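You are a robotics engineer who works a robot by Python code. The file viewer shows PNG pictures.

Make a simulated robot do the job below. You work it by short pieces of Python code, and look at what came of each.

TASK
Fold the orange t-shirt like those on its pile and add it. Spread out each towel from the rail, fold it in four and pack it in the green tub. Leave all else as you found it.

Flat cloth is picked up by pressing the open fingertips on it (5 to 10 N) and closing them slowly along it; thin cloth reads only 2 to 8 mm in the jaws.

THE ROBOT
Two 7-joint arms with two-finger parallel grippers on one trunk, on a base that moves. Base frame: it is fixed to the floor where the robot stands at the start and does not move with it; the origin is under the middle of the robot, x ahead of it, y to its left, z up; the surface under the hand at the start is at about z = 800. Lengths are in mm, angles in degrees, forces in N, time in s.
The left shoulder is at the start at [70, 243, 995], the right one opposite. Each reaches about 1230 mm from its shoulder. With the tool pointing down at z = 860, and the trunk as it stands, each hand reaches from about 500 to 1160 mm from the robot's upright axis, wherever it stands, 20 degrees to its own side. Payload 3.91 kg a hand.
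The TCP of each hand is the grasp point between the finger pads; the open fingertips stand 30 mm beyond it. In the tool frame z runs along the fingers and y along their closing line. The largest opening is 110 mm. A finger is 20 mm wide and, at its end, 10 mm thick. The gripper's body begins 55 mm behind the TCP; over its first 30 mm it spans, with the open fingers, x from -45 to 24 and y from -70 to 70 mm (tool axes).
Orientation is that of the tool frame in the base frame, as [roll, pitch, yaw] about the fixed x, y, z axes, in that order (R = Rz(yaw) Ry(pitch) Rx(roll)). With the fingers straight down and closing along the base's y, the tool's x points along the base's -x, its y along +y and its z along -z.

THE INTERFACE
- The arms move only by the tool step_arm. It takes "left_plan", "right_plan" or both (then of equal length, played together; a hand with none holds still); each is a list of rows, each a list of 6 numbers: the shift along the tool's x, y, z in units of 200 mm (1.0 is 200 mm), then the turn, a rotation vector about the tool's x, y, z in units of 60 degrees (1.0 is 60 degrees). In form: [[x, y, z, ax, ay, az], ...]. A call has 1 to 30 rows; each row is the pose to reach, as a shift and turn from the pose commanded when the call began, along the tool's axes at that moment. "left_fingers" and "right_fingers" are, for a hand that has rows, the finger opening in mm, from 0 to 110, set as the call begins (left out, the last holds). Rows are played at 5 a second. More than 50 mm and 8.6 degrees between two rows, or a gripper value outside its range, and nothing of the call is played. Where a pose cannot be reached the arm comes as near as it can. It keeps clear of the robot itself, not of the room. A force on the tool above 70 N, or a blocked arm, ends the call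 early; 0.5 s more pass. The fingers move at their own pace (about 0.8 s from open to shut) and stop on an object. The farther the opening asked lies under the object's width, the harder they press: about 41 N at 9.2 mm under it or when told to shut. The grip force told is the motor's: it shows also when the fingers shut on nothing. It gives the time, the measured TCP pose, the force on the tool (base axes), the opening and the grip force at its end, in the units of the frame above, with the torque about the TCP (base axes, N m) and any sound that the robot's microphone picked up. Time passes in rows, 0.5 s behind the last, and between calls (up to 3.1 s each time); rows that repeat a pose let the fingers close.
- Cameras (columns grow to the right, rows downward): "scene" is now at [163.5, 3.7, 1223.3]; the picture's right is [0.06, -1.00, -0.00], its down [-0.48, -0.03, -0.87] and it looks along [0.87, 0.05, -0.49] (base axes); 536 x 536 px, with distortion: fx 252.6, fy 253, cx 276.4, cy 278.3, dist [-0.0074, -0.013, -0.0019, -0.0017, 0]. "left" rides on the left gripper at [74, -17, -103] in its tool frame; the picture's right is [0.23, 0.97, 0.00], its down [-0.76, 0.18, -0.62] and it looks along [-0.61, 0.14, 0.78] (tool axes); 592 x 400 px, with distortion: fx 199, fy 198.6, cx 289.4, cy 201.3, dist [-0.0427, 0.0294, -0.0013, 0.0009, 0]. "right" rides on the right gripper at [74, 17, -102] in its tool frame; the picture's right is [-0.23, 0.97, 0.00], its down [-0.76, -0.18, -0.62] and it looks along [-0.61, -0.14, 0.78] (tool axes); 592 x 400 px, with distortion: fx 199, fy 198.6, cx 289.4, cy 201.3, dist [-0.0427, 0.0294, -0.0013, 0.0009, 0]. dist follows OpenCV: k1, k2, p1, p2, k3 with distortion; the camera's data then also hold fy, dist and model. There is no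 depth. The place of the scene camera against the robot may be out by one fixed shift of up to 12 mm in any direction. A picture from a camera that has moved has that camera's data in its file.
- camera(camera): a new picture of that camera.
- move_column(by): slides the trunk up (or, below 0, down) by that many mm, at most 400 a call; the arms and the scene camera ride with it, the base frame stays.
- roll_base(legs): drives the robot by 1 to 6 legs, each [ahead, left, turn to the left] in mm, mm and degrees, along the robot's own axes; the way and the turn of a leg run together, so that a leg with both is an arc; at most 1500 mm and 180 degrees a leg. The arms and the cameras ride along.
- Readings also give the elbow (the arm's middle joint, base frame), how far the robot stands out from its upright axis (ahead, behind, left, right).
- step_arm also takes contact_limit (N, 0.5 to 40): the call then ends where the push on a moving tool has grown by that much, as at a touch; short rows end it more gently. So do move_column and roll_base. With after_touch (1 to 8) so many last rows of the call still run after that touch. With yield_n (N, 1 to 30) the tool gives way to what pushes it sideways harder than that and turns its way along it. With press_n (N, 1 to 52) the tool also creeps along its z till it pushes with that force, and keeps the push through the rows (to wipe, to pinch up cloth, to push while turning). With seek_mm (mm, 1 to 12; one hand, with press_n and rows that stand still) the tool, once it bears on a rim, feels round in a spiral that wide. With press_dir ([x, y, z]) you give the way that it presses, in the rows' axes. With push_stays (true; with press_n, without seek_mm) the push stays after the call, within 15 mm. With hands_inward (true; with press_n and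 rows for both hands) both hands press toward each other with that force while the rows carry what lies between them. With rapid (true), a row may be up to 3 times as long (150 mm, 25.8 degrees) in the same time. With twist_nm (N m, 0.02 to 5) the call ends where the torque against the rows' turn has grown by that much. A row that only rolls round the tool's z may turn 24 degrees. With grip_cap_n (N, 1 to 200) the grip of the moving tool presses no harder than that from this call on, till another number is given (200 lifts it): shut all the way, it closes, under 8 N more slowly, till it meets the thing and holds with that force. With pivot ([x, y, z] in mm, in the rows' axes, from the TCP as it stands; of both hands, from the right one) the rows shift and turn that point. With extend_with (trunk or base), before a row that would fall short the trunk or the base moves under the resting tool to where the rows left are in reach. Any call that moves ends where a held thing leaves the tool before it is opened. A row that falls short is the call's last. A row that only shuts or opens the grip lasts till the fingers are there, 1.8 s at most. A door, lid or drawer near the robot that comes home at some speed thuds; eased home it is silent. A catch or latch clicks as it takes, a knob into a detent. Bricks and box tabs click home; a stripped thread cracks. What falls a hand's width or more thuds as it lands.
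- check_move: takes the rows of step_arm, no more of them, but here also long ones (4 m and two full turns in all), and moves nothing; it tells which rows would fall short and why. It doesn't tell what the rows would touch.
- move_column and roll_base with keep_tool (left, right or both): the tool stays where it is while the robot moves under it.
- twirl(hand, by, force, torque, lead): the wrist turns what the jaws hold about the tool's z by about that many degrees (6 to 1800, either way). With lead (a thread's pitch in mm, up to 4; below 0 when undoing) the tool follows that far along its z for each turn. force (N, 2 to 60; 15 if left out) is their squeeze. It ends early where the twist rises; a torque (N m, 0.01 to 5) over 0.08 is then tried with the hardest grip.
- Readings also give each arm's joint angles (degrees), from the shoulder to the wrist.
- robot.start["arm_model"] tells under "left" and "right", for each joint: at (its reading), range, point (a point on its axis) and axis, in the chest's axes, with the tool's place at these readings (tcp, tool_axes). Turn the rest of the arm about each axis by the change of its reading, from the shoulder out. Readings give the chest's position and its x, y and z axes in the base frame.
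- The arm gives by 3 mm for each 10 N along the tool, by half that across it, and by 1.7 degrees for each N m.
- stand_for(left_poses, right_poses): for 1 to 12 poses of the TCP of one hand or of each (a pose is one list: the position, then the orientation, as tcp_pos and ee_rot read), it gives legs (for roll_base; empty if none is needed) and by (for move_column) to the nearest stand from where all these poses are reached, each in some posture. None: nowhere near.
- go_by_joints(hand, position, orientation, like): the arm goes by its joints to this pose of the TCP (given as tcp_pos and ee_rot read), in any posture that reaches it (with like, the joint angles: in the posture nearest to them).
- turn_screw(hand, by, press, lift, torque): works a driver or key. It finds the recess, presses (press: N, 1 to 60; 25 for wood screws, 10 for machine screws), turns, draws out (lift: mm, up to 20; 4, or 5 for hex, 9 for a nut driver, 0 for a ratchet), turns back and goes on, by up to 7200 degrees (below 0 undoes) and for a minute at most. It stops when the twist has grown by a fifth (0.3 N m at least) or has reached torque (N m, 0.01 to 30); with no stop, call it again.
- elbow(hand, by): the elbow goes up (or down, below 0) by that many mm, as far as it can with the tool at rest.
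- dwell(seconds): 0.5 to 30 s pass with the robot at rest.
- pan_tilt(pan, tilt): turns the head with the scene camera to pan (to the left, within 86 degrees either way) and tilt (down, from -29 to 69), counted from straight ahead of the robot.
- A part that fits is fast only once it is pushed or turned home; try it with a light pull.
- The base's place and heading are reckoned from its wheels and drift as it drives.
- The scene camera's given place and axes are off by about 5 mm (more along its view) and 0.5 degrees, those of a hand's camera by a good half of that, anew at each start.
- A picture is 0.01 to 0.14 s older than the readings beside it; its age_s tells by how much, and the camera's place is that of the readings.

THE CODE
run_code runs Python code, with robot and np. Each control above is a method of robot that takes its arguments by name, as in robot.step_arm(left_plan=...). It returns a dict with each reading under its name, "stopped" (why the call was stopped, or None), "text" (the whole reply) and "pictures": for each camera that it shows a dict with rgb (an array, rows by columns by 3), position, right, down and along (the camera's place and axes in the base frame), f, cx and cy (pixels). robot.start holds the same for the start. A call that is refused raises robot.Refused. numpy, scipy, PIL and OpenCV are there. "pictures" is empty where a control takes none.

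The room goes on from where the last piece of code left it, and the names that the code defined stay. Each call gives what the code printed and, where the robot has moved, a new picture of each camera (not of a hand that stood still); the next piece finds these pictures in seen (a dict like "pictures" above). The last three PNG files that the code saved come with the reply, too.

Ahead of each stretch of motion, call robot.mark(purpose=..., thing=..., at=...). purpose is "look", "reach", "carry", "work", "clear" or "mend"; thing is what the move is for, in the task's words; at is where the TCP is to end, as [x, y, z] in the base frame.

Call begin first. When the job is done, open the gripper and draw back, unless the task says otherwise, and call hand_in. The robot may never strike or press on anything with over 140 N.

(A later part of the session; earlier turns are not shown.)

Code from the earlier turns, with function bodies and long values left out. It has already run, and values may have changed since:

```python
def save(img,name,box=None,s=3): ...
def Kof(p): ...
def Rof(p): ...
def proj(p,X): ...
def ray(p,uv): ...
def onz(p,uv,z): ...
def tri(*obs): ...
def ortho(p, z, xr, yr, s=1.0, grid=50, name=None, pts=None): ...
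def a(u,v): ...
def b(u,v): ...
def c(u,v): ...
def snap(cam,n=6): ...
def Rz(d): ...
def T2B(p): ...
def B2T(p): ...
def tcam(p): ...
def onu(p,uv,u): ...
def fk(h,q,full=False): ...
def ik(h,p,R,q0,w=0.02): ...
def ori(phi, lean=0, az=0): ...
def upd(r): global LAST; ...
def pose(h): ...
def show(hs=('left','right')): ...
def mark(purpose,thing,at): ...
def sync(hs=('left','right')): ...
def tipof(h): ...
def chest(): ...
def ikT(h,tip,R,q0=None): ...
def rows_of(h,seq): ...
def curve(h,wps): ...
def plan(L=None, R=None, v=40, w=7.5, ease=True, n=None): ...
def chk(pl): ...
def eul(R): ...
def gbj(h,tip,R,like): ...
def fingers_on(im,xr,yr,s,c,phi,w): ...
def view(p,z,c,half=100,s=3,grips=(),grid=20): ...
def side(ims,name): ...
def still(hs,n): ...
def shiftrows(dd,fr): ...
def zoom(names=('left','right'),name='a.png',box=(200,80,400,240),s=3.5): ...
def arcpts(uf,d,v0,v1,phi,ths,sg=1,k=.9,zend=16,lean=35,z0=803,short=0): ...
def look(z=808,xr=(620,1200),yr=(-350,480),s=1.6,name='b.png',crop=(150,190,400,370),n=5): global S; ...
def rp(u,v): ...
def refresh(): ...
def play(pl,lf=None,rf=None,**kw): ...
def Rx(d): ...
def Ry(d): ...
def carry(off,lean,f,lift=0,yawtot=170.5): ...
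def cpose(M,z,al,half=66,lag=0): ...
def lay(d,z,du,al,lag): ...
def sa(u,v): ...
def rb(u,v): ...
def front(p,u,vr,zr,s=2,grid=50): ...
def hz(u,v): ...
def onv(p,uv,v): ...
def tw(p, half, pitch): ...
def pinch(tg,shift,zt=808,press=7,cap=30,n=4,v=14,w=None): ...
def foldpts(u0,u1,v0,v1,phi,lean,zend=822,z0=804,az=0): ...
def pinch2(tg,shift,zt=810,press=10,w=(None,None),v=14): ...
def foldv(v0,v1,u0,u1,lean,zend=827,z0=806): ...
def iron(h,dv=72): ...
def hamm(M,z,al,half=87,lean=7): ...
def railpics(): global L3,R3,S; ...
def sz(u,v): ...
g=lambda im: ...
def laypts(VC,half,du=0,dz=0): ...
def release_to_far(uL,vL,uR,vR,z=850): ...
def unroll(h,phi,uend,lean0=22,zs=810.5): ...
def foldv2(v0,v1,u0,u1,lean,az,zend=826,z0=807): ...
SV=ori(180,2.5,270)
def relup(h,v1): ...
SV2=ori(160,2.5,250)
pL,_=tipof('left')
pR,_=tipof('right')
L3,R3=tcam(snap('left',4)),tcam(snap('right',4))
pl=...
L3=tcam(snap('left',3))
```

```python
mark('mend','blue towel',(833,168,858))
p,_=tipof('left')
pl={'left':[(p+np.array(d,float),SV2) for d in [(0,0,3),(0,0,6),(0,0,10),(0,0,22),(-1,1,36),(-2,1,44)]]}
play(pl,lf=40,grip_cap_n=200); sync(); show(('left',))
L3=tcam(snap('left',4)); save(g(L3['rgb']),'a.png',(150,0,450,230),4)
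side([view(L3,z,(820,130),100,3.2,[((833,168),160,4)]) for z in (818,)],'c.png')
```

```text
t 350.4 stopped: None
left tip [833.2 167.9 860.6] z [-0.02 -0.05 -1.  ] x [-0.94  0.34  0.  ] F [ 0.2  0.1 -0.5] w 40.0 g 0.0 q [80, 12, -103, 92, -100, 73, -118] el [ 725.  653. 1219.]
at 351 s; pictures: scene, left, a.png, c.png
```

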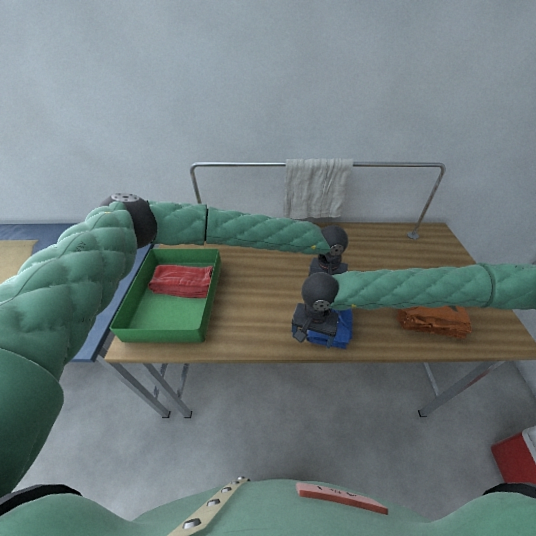

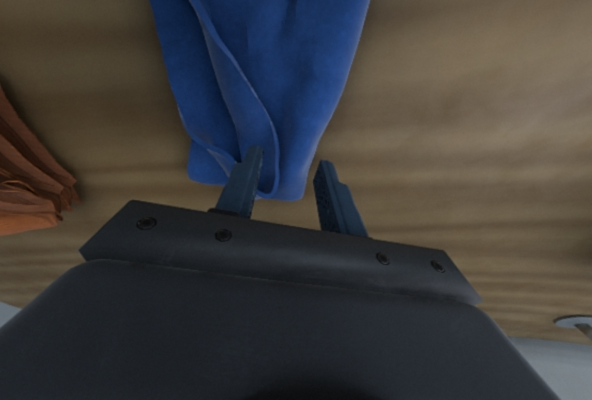

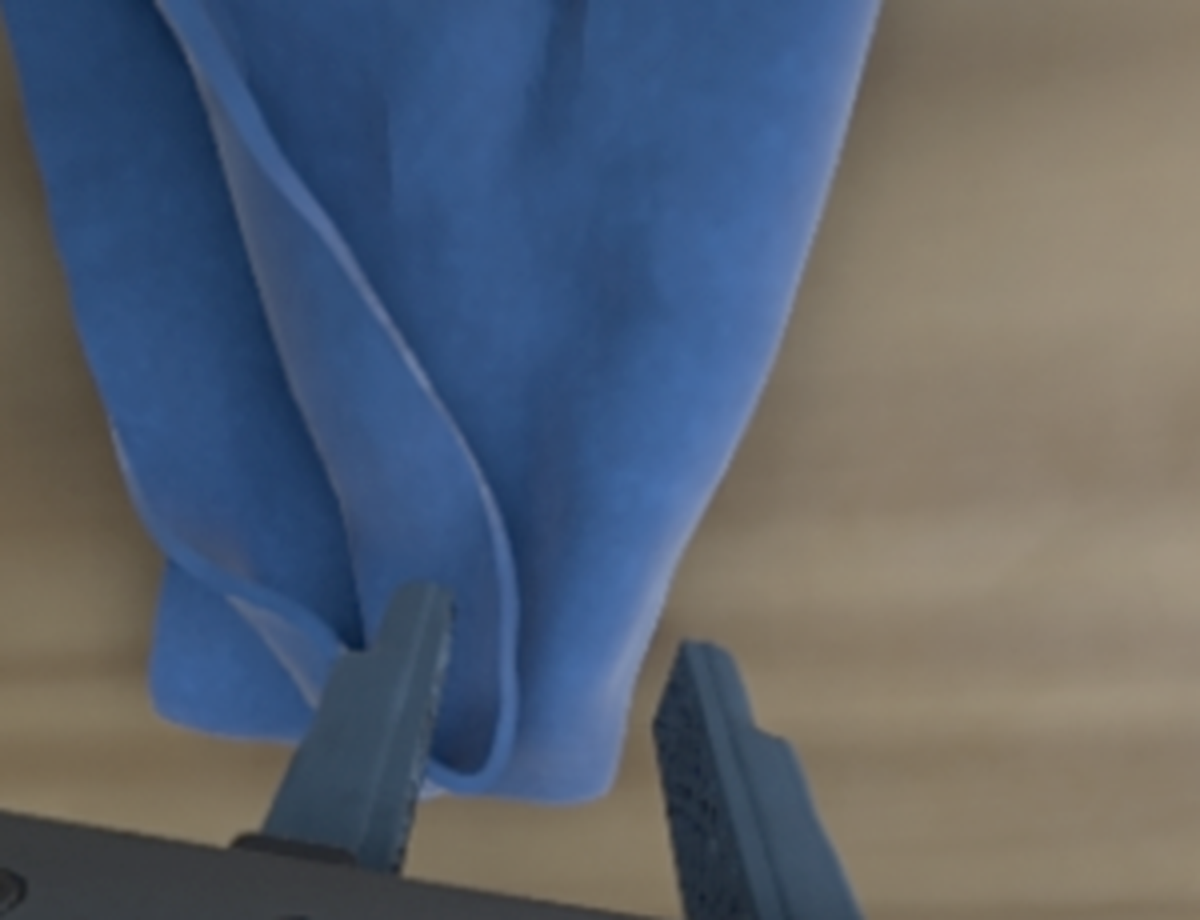

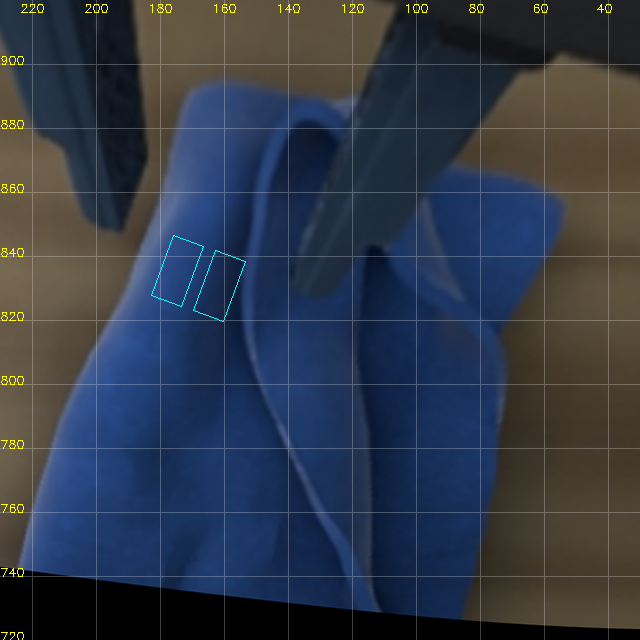

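```python
mark('mend','blue towel',(836,171,817))
play({'left':[(np.array(p,float),SV2) for p in [(835,170,858),(836,172,855),(836,173,853)]]},lf=3); show(('left',))
play(plan(L=[((836,173,835),SV2),((836,171,820),SV2)],v=12))
play(still(('left',),5),press_n=5); show(('left',))
L3=tcam(snap('left',3)); save(g(L3['rgb']),'a.png',(150,20,450,260),4)
```

```text
t 351.7 stopped: None
left tip [836.4 173.4 852.6] z [-0.01 -0.04 -1.  ] x [-0.94  0.35 -0.  ] F [ 0.1  0.5 -0.3] w 2.0 g 0.0 q [80, 13, -103, 91, -100, 72, -118] el [ 724.  656. 1216.]
t 354.6 stopped: None
left tip [836.4 171.3 816.3] z [-0.01 -0.04 -1.  ] x [-0.94  0.35 -0.01] F [ 0.6 -0.   2.9] w 2.0 g 0.0 q [77, 12, -104, 89, -102, 71, -119] el [ 721.  649. 1195.]
at 355 s; pictures: scene, left, a.png
```

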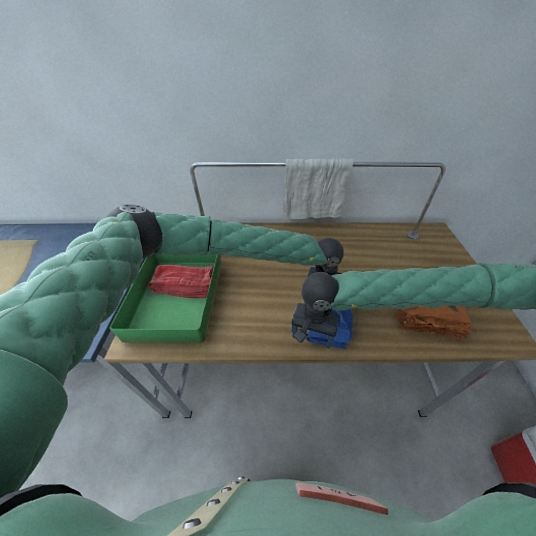

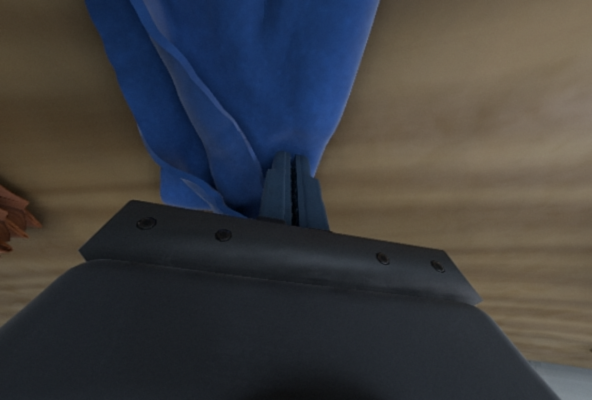

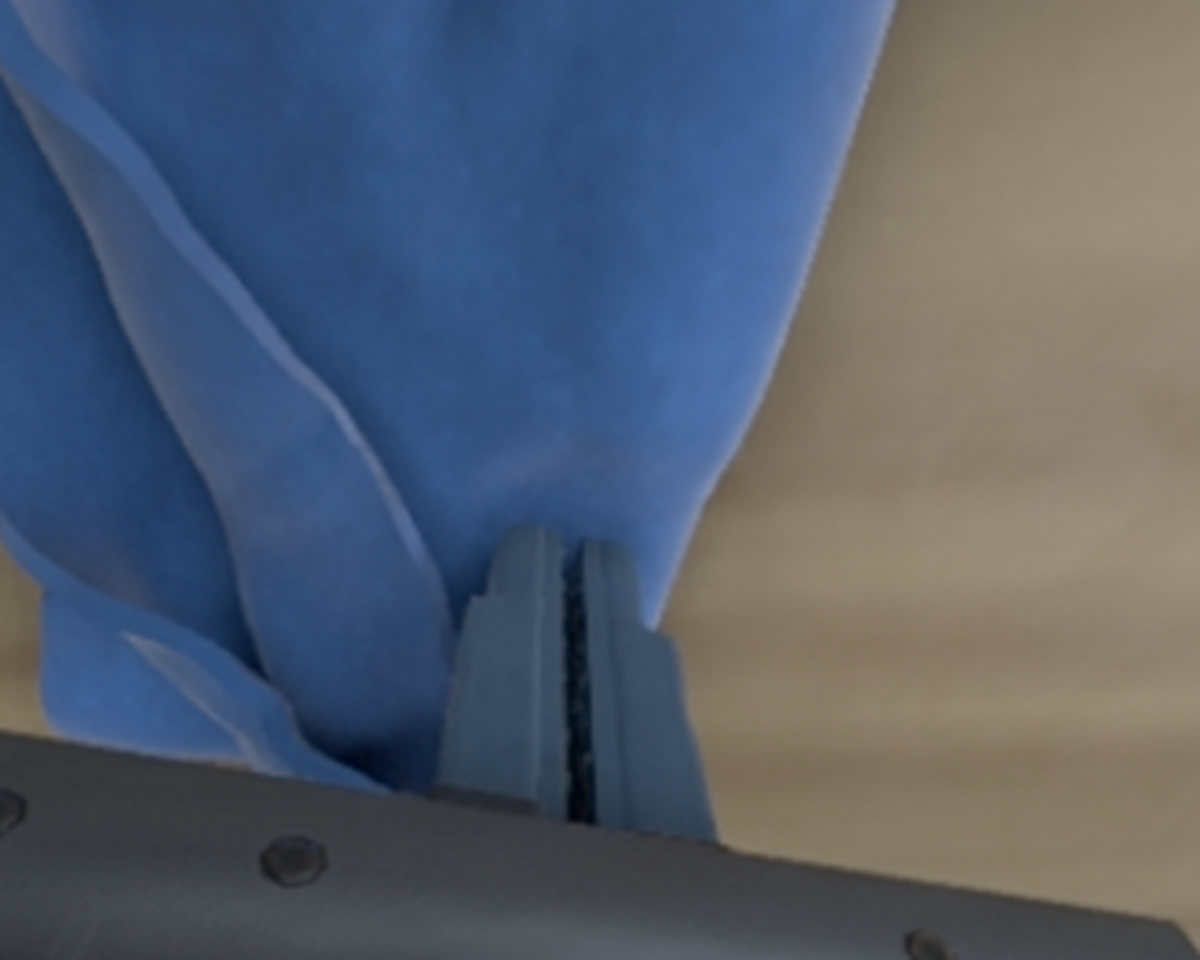

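```python
mark('mend','blue towel',(820,126,818))
play(shiftrows({'left':(-16.4,-45,2)},[.38,.75,.96,1]),lf=102,press_n=6); show(('left',))
L3=tcam(snap('left',4)); save(g(L3['rgb']),'a.png',(100,0,450,230),3.5)
side([view(L3,816,(810,130),110,3.2)],'c.png')
look(crop=None,xr=(620,960),yr=(0,320),s=3)
```

```text
t 355.8 stopped: None
left tip [820.4 127.7 815.5] z [-0.01 -0.04 -1.  ] x [-0.94  0.34  0.  ] F [0.  1.6 3.8] w 101.6 g 0.1 q [77, 8, -104, 87, -102, 72, -117] el [ 723.  608. 1190.]
at 356 s; pictures: scene, left, a.png, c.png, b.png
```

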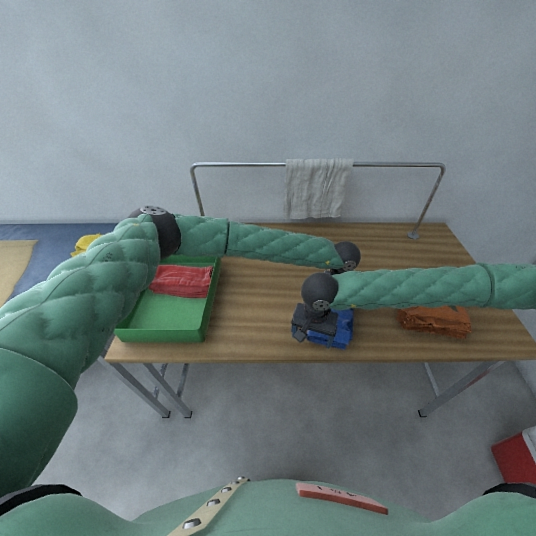

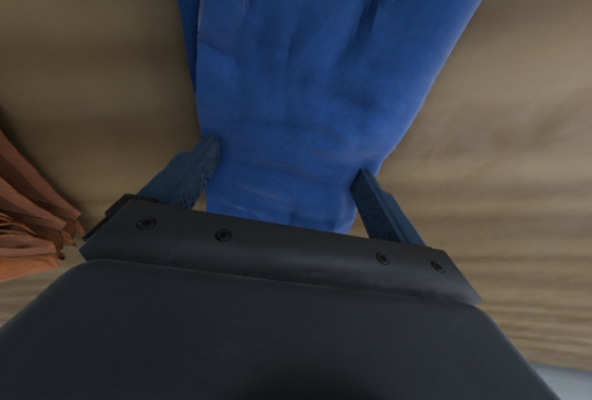

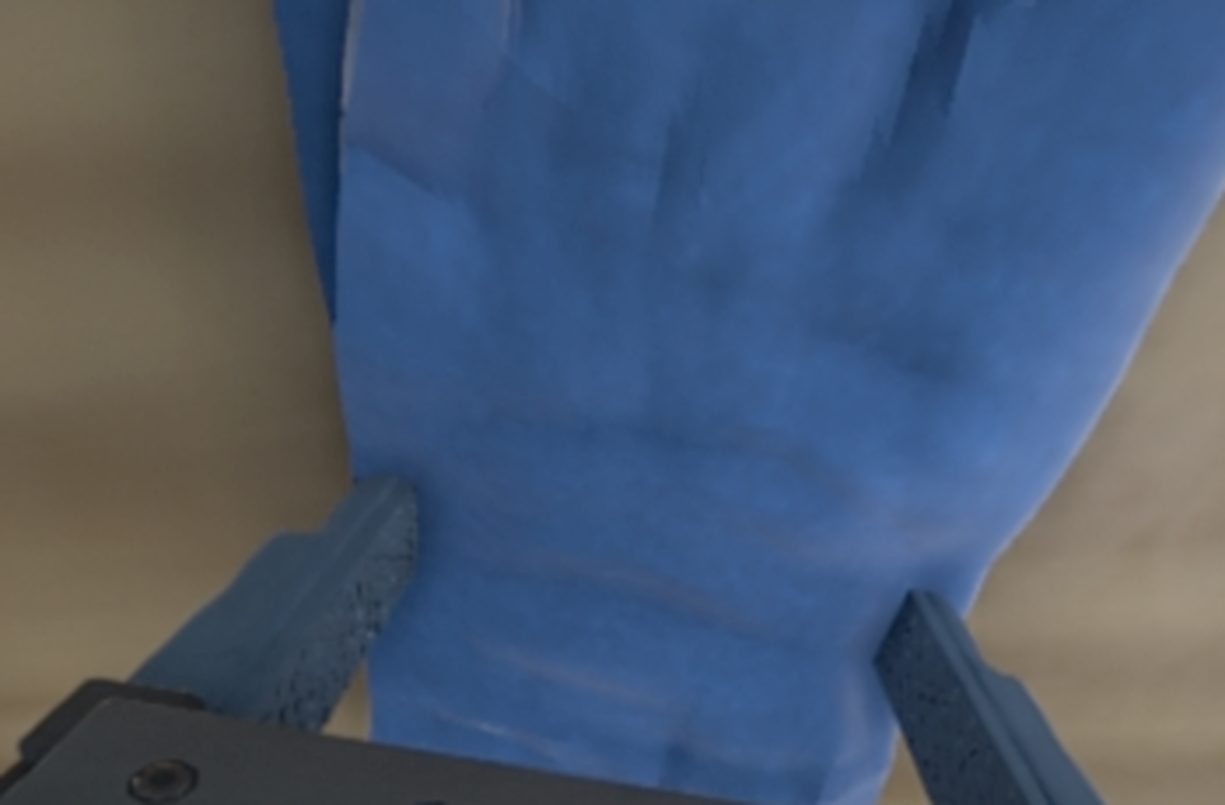

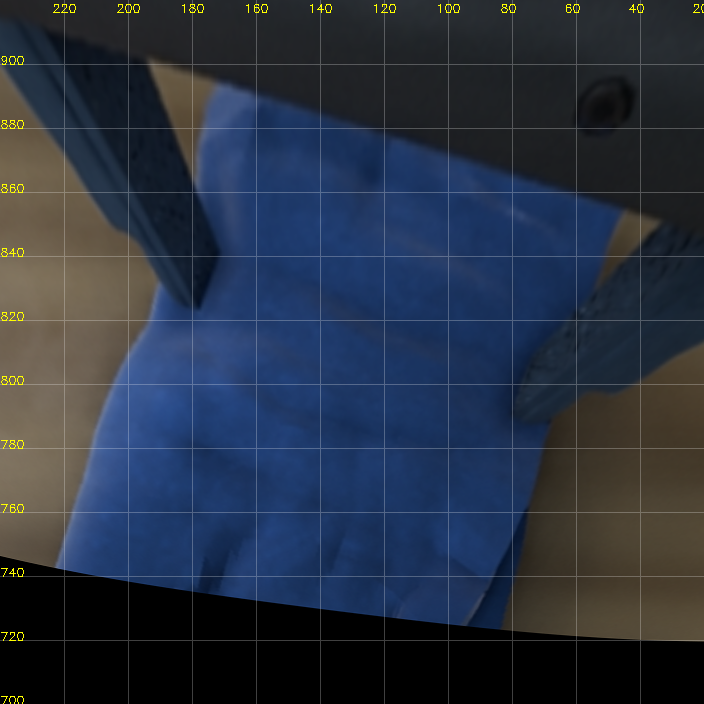

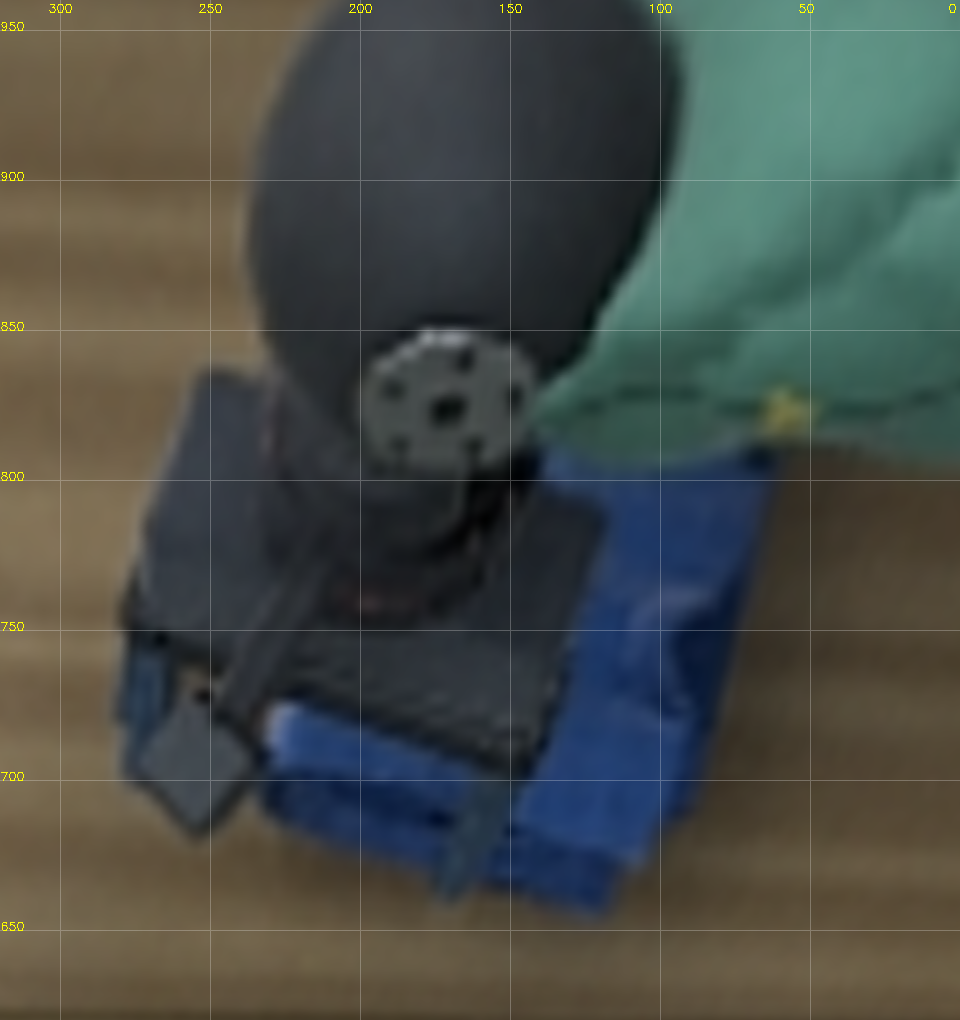

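```python
a_=np.array([.955,-.297,0]); n_=np.array([-.297,-.955,0])
GO=ori(163,6,253)
gL=np.array([873,179.5,0])+14*n_; gR=np.array([709,230.6,0])+14*n_
pL,_=tipof('left'); pR,_=tipof('right')
pl=plan(L=[(pL+[0,0,24],SV2),((845,145,858),ori(161,4,251)),((gL[0],gL[1],850),GO)],R=[(pR+[8,-3,0],ori(161,1,253)),((682,224,856),ori(162,4,253)),((gR[0],gR[1],850),GO)],v=[16,20,18])
r=chk(pl)
mark('reach','blue towel',(gL[0],gL[1],850))
play({h:s[:2] for h,s in pl.items()}); play({h:s[2:] for h,s in pl.items()},lf=42,rf=42,grip_cap_n=200); sync(); show()
L3,R3=tcam(snap('left',4)),tcam(snap('right',4))
side([view(L3,815,(830,130),100,3.2,[(gL[:2],163,42)]),view(R3,813,(720,180),100,3.2,[(gR[:2],163,42)])],'c.png')
```

```text
rows 7 every row is in reach
t 358.4 stopped: None
left tip [868.1 164.3 849.2] z [-0.03 -0.1  -0.99] x [-0.96  0.29  0.  ] F [0.1 0.2 0. ] w 41.7 g 0.0 q [78, 12, -101, 87, -99, 71, -120] el [ 722.  652. 1203.]
right tip [704.7 217.  849.7] z [-0.03 -0.1  -1.  ] x [-0.95  0.3  -0.  ] F [-0.5 -0.6 -0.6] w 41.8 g 0.0 q [71, 41, -98, 121, -113, 86, -81] el [ 598. -240. 1175.]
at 358 s; pictures: scene, right, left, c.png
```

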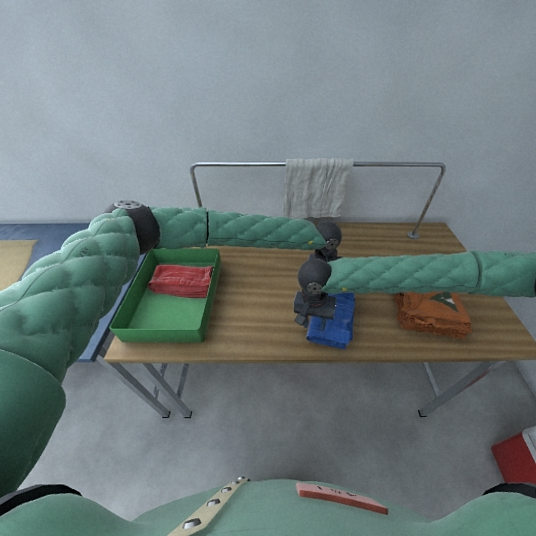

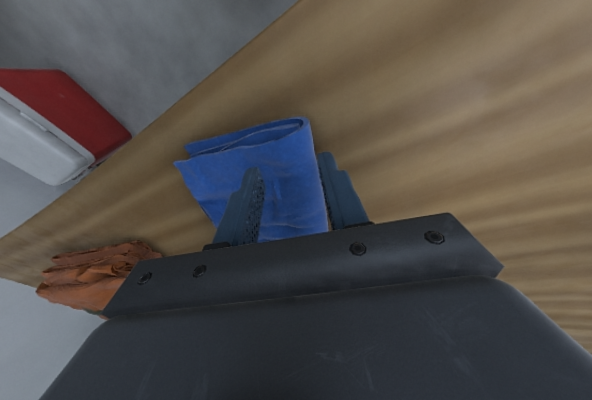

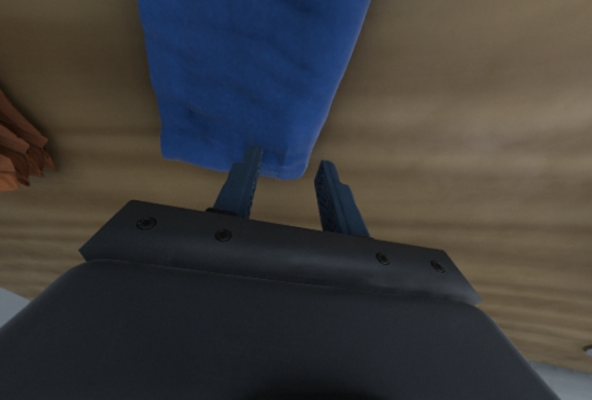

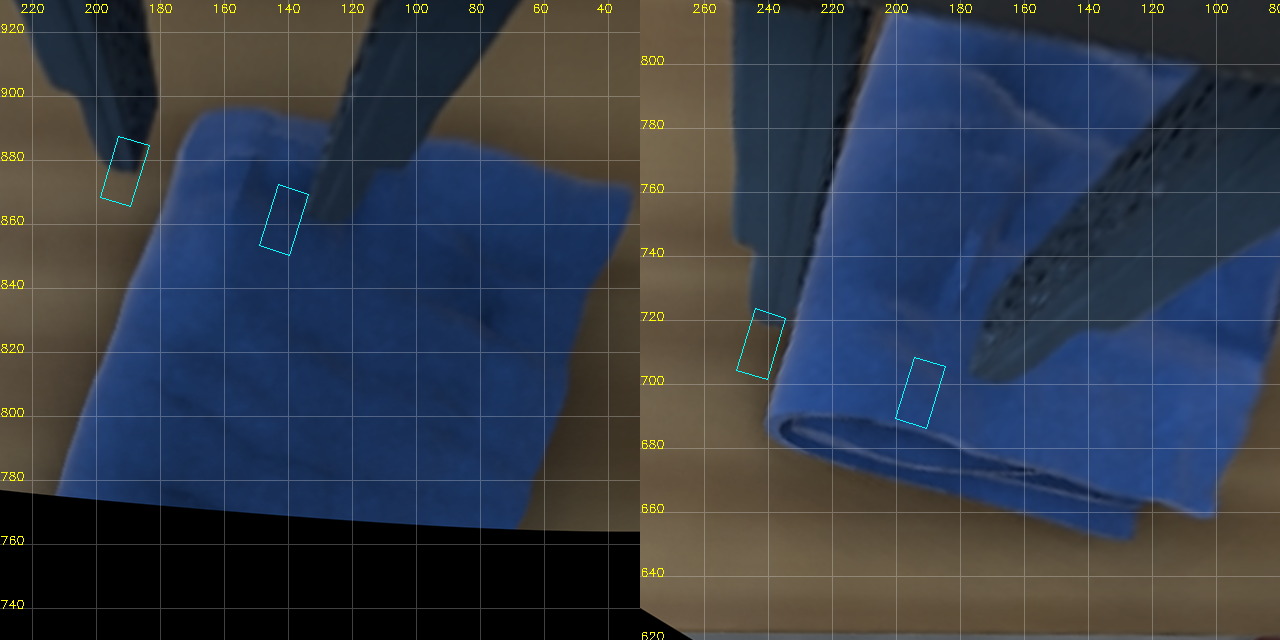

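```python
gL2=gL+5*a_+3*n_; gR2=gR+7*a_
mark('reach','blue towel',(gL2[0],gL2[1],812))
pinch2({'left':(gL2[0],gL2[1],GO),'right':(gR2[0],gR2[1],GO)},{'left':n_*12,'right':n_*12},zt=817,press=9,w=(None,None),v=10)
zoom(name='a.png',box=(150,40,400,240),s=2.8)
```

```text
t 360.9 stopped: None
left tip [872.7 161.5 809.3] z [-0.03 -0.11 -0.99] x [-0.96  0.29 -0.  ] F [-0.3  1.2  5.5] w 41.7 g 0.0 q [76, 11, -102, 83, -100, 68, -122] el [ 718.  641. 1181.]
right tip [711.4 214.5 808.8] z [-0.03 -0.11 -0.99] x [-0.96  0.29 -0.  ] F [-1.   1.2  5. ] w 41.7 g 0.1 q [69, 40, -99, 117, -116, 84, -82] el [ 597. -233. 1157.]
t 362.8 stopped: None
left tip [869.7 151.1 810.1] z [-0.03 -0.1  -0.99] x [-0.96  0.3   0.  ] F [-0.3 -0.1  9.5] w 17.3 g 3.4 q [76, 10, -102, 83, -100, 69, -122] el [ 719.  632. 1180.]
right tip [708.9 205.9 809.2] z [-0.03 -0.11 -0.99] x [-0.96  0.29  0.  ] F [ 0.9  2.3 10.5] w 23.5 g 4.3 q [69, 41, -99, 118, -115, 84, -83] el [ 592. -240. 1158.]
t 364.3 stopped: None
left tip [869.3 150.1 810.9] z [-0.03 -0.1  -0.99] x [-0.95  0.3  -0.  ] F [-0.2  2.6  6.6] w 11.6 g 24.3 q [76, 10, -102, 83, -100, 69, -122] el [ 720.  630. 1181.]
right tip [707.9 203.1 810.8] z [-0.03 -0.11 -0.99] x [-0.96  0.29  0.  ] F [0.7 0.1 8.2] w 15.3 g 22.9 q [69, 42, -99, 118, -115, 84, -83] el [ 590. -242. 1160.]
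at 364 s; pictures: scene, right, left, a.png
```

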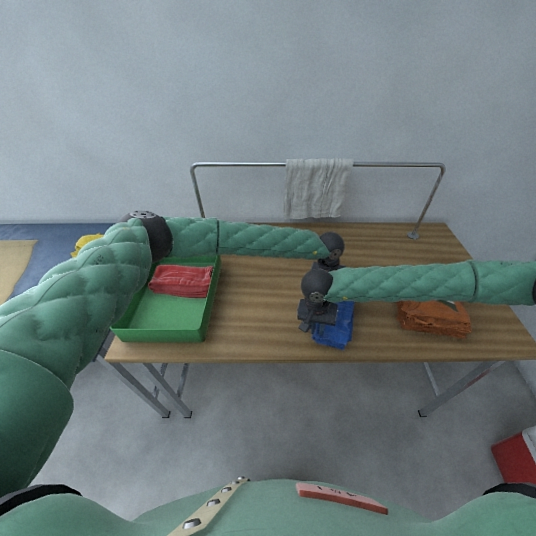

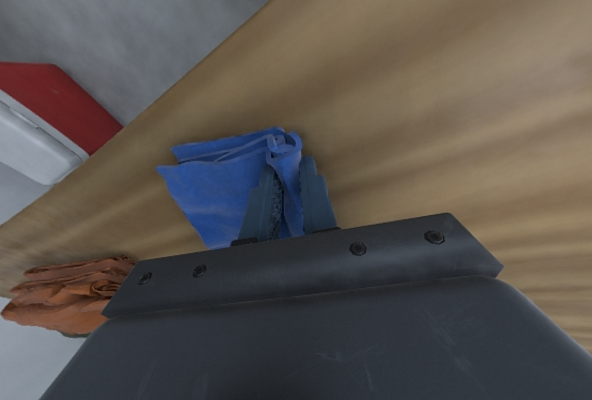

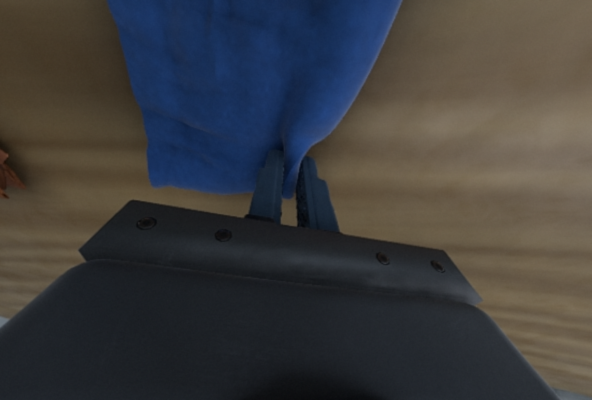

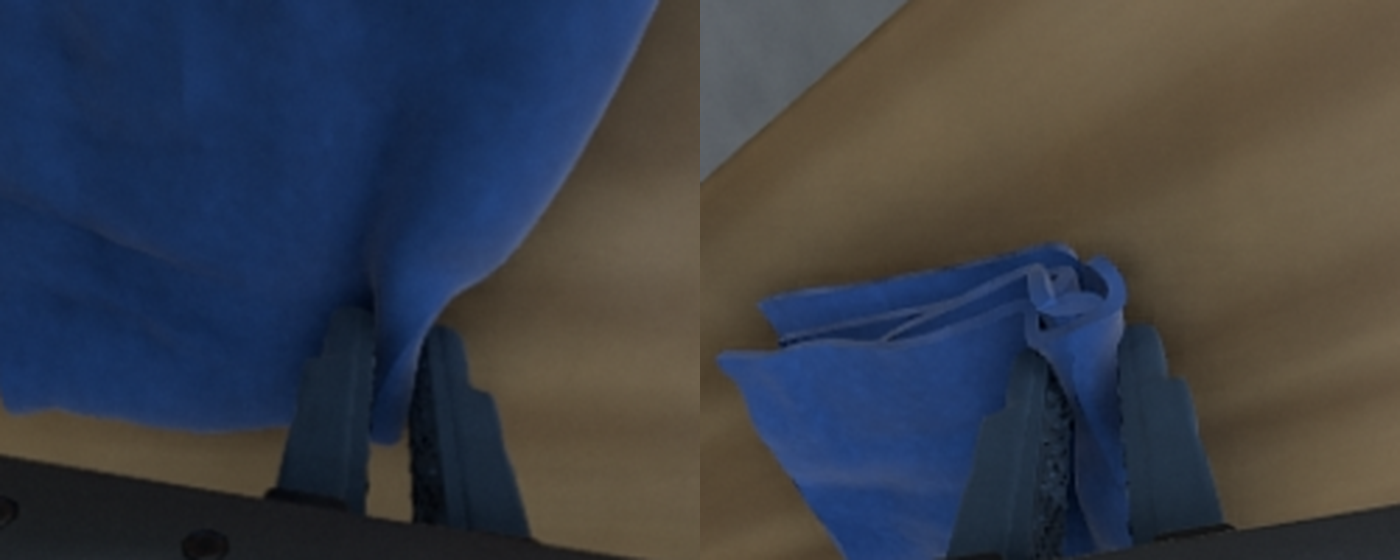

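```python
def two(M,z,head,lean,half,dphi=181.2):
    d=np.array([np.cos(np.radians(head)),np.sin(np.radians(head)),0]); C=np.array([M[0],M[1],z],float); R=ori(head+dphi,lean,head+dphi+90)
    return (C+half*d,R),(C-half*d,R)
pL,_=tipof('left'); pR,_=tipof('right'); M=(pL+pR)/2; hf=np.linalg.norm((pL-pR)[:2])/2; hd=np.degrees(np.arctan2(*(pL-pR)[[1,0]])); print(M,hf,hd)
P=[two(M+n_*10,850,hd,5,hf),two(M+n_*24,915,hd,2,hf),two(M+[0,10,0],995,hd+8,0,hf),two((803,330),1040,25,0,hf),two((826,560),1048,68,0,hf),two((836,689),1020,90,0,hf)]
pl=plan(L=[p[0] for p in P],R=[p[1] for p in P],v=[16,24,30,36,36,26],w=6.5)
r=chk(pl)
if 'every row' in r['text']:
    mark('carry','blue towel',(836,774,1020))
    play(pl); sync(); show()
    S=tcam(snap('scene',5)); save(S['rgb'],'a.png',(70,170,270,360),6)
    L3,R3=tcam(snap('left',4)),tcam(snap('right',4))
```

```text
[788.60234455 176.61462853 810.81434314] 84.90524129875611 -18.285246723411277
rows 29 right hand would fall short: row 25, 26, 27, 28, 29 (row 25: joint 7 at its end (1 is at the shoulder); short by 6.0 mm and 1.0 degrees; the last pose is in reach with the trunk moved by -150.0 mm; with extend_with the robot looks for a place from which the rows are in reach)
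at 364 s; pictures: scene
```

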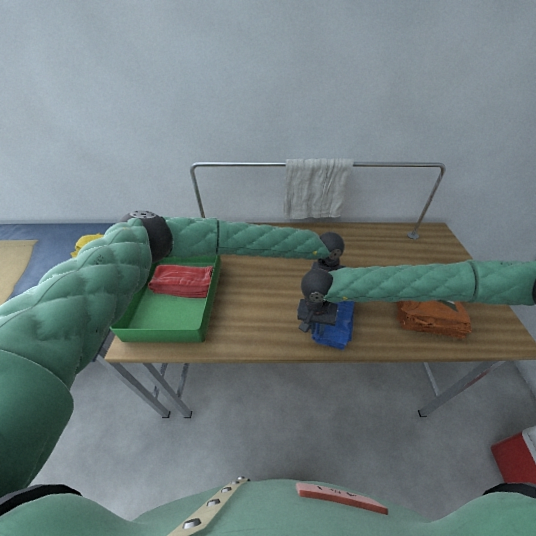

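```python
am=robot.start['arm_model']['right']
try: print([j['range'] for j in am['joints']])
except Exception as e: print(type(am), am if not isinstance(am,dict) else am.keys())
def two2(M,z,head,lean,half,tw_=0,dphi=181.2):
    (a,RA),(b,RB)=two(M,z,head,lean,half,dphi)
    return (a,RA),(b,ori(head+dphi-tw_,lean,head+dphi+90))
for t_ in (0,8,15,22):
    P=[two2(M+n_*10,850,hd,5,hf),two2(M+n_*24,915,hd,2,hf),two2(M+[0,10,0],995,hd+8,0,hf),two2((803,330),1040,25,0,hf),two2((826,560),1048,68,0,hf,t_*.6),two2((836,689),1020,90,0,hf,t_),two2((836,689),915,90,0,hf,t_),two2((780,689),850,90,2,hf,t_),two2((732,689),820,90,3,hf,t_)]
    kw={'left_plan':rows_of('left',[p[0] for p in P]),'right_plan':rows_of('right',[p[1] for p in P])}
    print(t_,robot.check_move(**kw)['text'][:420])
```

```text
<class 'dict'> dict_keys(['at', 'range', 'point', 'axis', 'slides', 'tcp', 'tool_axes'])
0 right hand would fall short: row 6, 7, 8, 9 (row 6: joint 7 at its end (1 is at the shoulder); short by 78.0 mm and 13.0 degrees; another posture of the arm reaches the last pose; with extend_with the robot looks for a place from which the rows are in reach)
8 right hand would fall short: row 6, 7, 8 (row 6: joint 7 at its end (1 is at the shoulder); short by 44.0 mm and 6.0 degrees; another posture of the arm reaches the last pose; with extend_with the robot looks for a place from which the rows are in reach)
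15 right hand would fall short: row 6, 7 (row 6: joint 7 at its end (1 is at the shoulder); short by 7.0 mm and 1.0 degrees; another posture of the arm reaches the last pose; with extend_with the robot looks for a place from which the rows are in reach)
22 every row is in reach
at 364 s; pictures: scene
```

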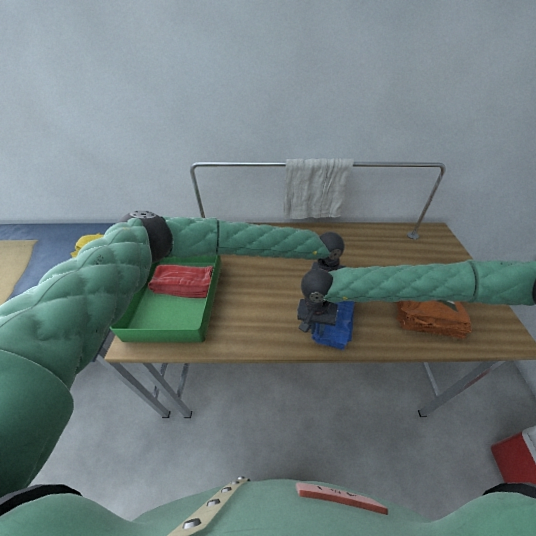

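```python
P=[two2(M+n_*10,850,hd,5,hf),two2(M+n_*24,915,hd,2,hf),two2(M+[0,10,0],995,hd+8,0,hf),two2((803,330),1040,25,0,hf,2),two2((826,560),1048,68,0,hf,10),two2((836,689),1020,90,0,hf,20)]
pl=plan(L=[p[0] for p in P],R=[p[1] for p in P],v=[16,24,30,36,36,26],w=6.5)
r=chk(pl)
if 'every row' in r['text']:
    mark('carry','blue towel',(836,774,1020))
    play(pl); sync(); show()
    S=tcam(snap('scene',5)); save(S['rgb'],'a.png',(70,170,270,360),6)
    L3,R3=tcam(snap('left',4)),tcam(snap('right',4))
    side([view(L3,880,(830,690),190,1.7,grid=50),view(R3,880,(830,690),190,1.7,grid=50)],'c.png')
```

```text
rows 29 every row is in reach
t 371.6 stopped: None
left tip [ 836.   773.  1016.7] z [-0.  0. -1.] x [ 0.02 -1.   -0.  ] F [ 0.   0.2 -0.7] w 9.6 g 23.1 q [90, 69, -98, 110, -94, 82, -47] el [ 430. 1067. 1314.]
right tip [ 834.7  605.  1015.4] z [-0. -0. -1.] x [-0.32 -0.95  0.  ] F [-1.  -0.6 -0.6] w 12.2 g 23.9 q [84, 2, -91, 86, -96, 88, -167] el [ 734.  107. 1265.]
at 373 s; pictures: scene, right, left, a.png, c.png
```

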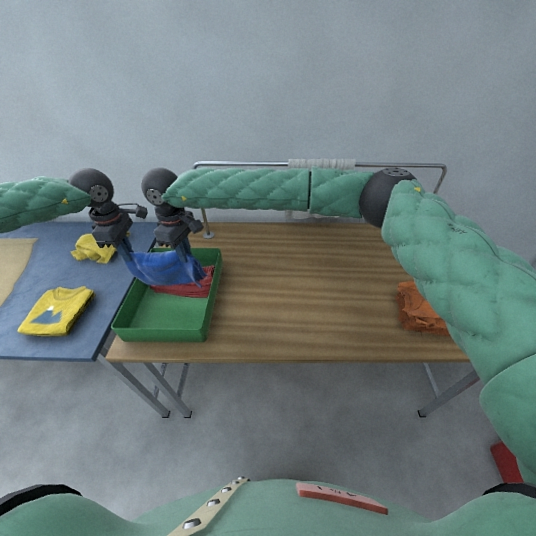

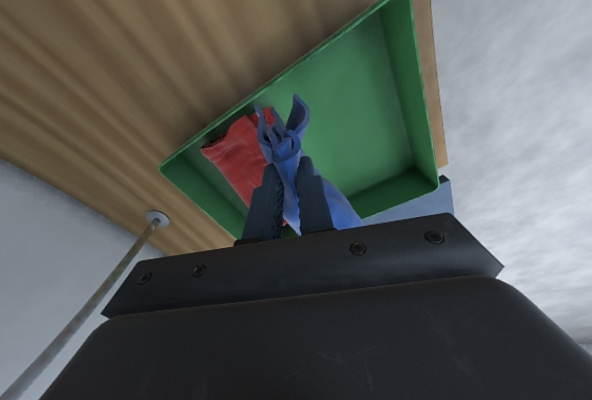

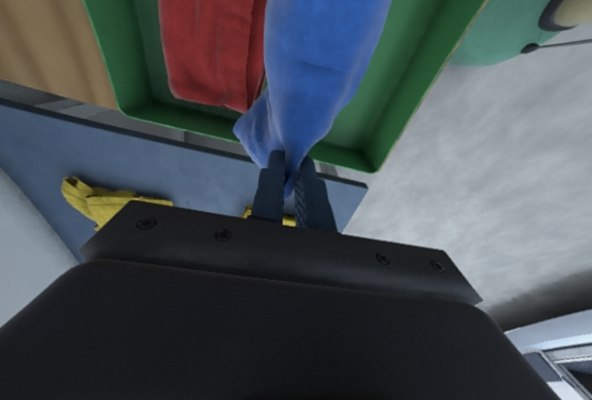

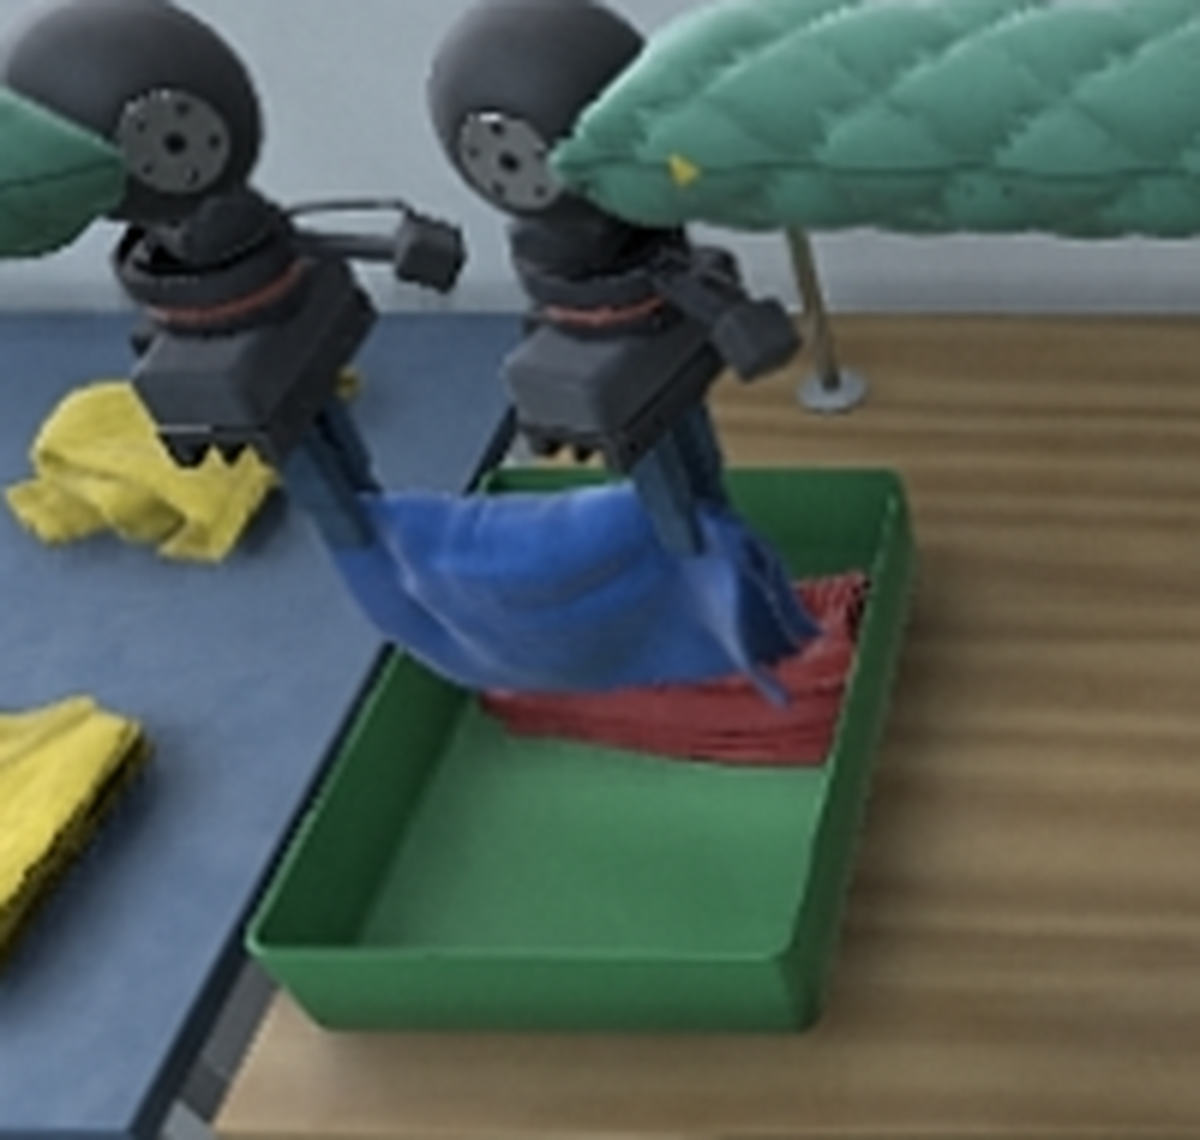

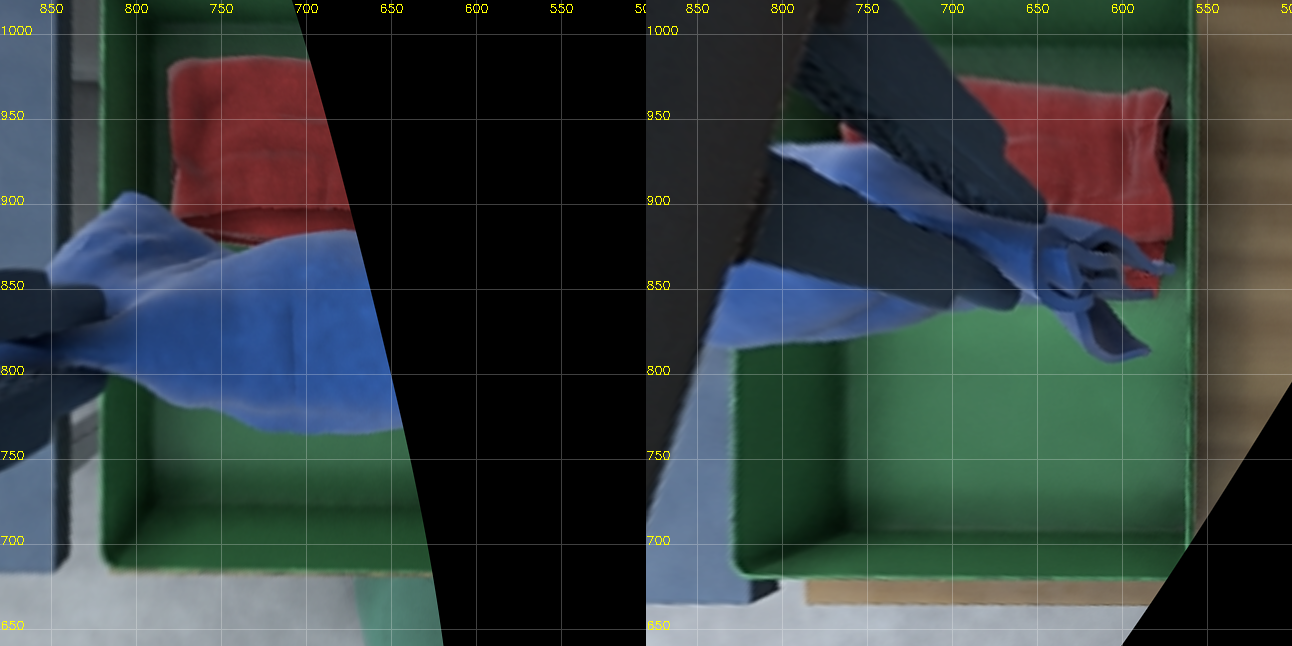

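```python
f=lambda x,y:(70+x/6-.42,170+y/6-.42)
for px in [(570,690),(450,680),(700,675),(785,703),(820,630)]:
    print(px,[onu(S,f(*px),u)[0].round(0).tolist() for u in (815,840,865)])
print(tri((S,f(785,703)),(R3,(294,95))),tri((S,f(820,630)),(R3,(256,107))))
P=[two2((868,693),975,90,0,hf,21),two2((872,694),938,90,0,hf,21),two2((838,694),908,90,0,hf,20),two2((795,694),872,90,1,hf,18),two2((758,694),842,90,2,hf,15),two2((733,694),824,90,3,hf,13)]
pl=plan(L=[p[0] for p in P],R=[p[1] for p in P],v=[22,16,18,18,16,10],w=6.5)
r=chk(pl)
```

```text
(570, 690) [[815.0, 684.0, 928.0], [840.0, 700.0, 901.0], [865.0, 716.0, 873.0]]
(450, 680) [[815.0, 744.0, 936.0], [840.0, 762.0, 909.0], [865.0, 781.0, 882.0]]
(700, 675) [[815.0, 613.0, 940.0], [840.0, 626.0, 913.0], [865.0, 639.0, 886.0]]
(785, 703) [[815.0, 574.0, 918.0], [840.0, 585.0, 890.0], [865.0, 596.0, 862.0]]
(820, 630) [[815.0, 545.0, 973.0], [840.0, 555.0, 947.0], [865.0, 564.0, 922.0]]
(array([812.2, 575.8, 920.7]), [2.6, 2.6]) (array([849. , 561.8, 937. ]), [3.6, 3.6])
rows 18 every row is in reach
at 373 s; pictures: scene
```

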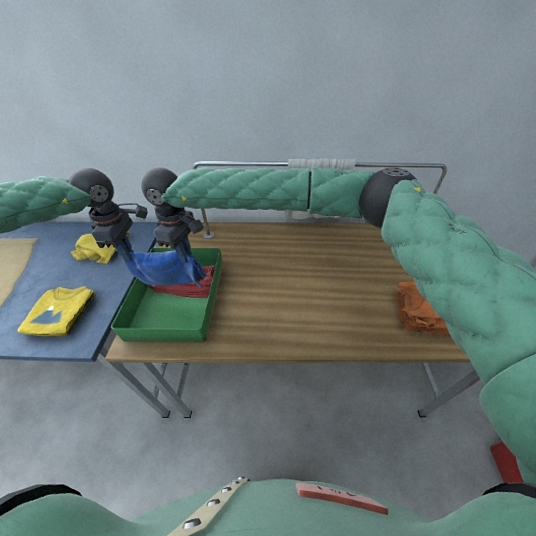

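```python
Vt=697
P=[two2((885,Vt),985,90,0,hf,23),two2((902,Vt),942,90,0,hf,24),two2((884,Vt),919,90,0,hf,23),two2((850,Vt),906,90,0,hf,21),two2((812,Vt),888,90,1,hf,19),two2((775,Vt),862,90,2,hf,17),two2((747,Vt),839,90,3,hf,14),two2((732,Vt-2),825,90,3,hf,12)]
pl=plan(L=[p[0] for p in P],R=[p[1] for p in P],v=[24,20,14,18,20,20,16,10],w=6.5)
r=chk(pl)
if 'every row' in r['text']:
    mark('carry','blue towel',(732,780,825))
    play(pl); sync(); show()
    S=tcam(snap('scene',5)); save(S['rgb'],'a.png',(70,200,270,360),6)
    L3,R3=tcam(snap('left',4)),tcam(snap('right',4))
    side([view(L3,815,(800,690),160,2,grid=50),view(R3,815,(800,690),160,2,grid=50)],'c.png')
```

```text
rows 20 right hand would fall short: row 5, 6, 7 (row 5: joint 7 at its end (1 is at the shoulder); short by 16.0 mm and 0.0 degrees; another posture of the arm reaches the last pose; with extend_with the robot looks for a place from which the rows are in reach)
at 373 s; pictures: scene
```

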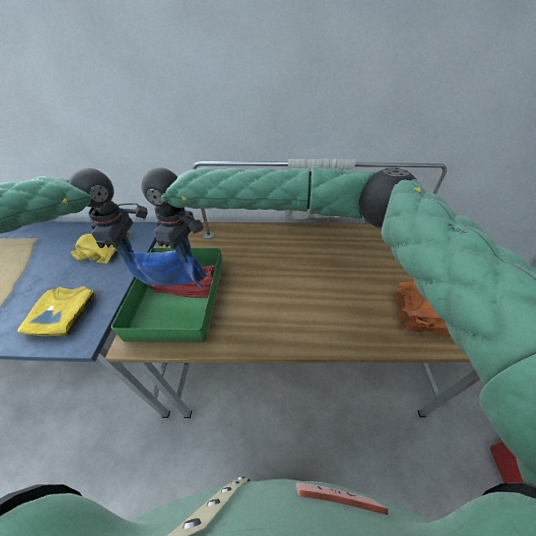

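```python
P=[two2((882,Vt),985,90,0,hf,25),two2((897,Vt),942,90,0,hf,29),two2((882,Vt),919,90,0,hf,27),two2((850,Vt),906,90,0,hf,23),two2((812,Vt),888,90,1,hf,20),two2((775,Vt),862,90,2,hf,17),two2((747,Vt),839,90,3,hf,14),two2((732,Vt-2),825,90,3,hf,12)]
pl=plan(L=[p[0] for p in P],R=[p[1] for p in P],v=[24,20,14,18,20,20,16,10],w=6.5)
r=chk(pl)
if 'every row' in r['text']:
    mark('carry','blue towel',(732,780,825))
    play(pl); sync(); show()
    S=tcam(snap('scene',5)); save(S['rgb'],'a.png',(70,200,270,360),6)
    L3,R3=tcam(snap('left',4)),tcam(snap('right',4))
    side([view(L3,815,(800,690),160,2,grid=50),view(R3,815,(800,690),160,2,grid=50)],'c.png')
```

```text
rows 19 every row is in reach
t 376.7 stopped: None
left tip [732.1 779.  824.7] z [ 0.05 -0.   -1.  ] x [ 0.02 -1.    0.  ] F [0.1 0.3 0.1] w 9.6 g 23.2 q [75, 74, -105, 116, -111, 64, -40] el [ 380. 1084. 1264.]
right tip [731.7 609.6 824.4] z [ 0.05 -0.   -1.  ] x [-0.19 -0.98 -0.01] F [-0.4 -0.7  0.3] w 12.1 g 23.2 q [74, 1, -103, 92, -110, 78, -164] el [ 713.  118. 1167.]
at 377 s; pictures: scene, right, left, a.png, c.png
```

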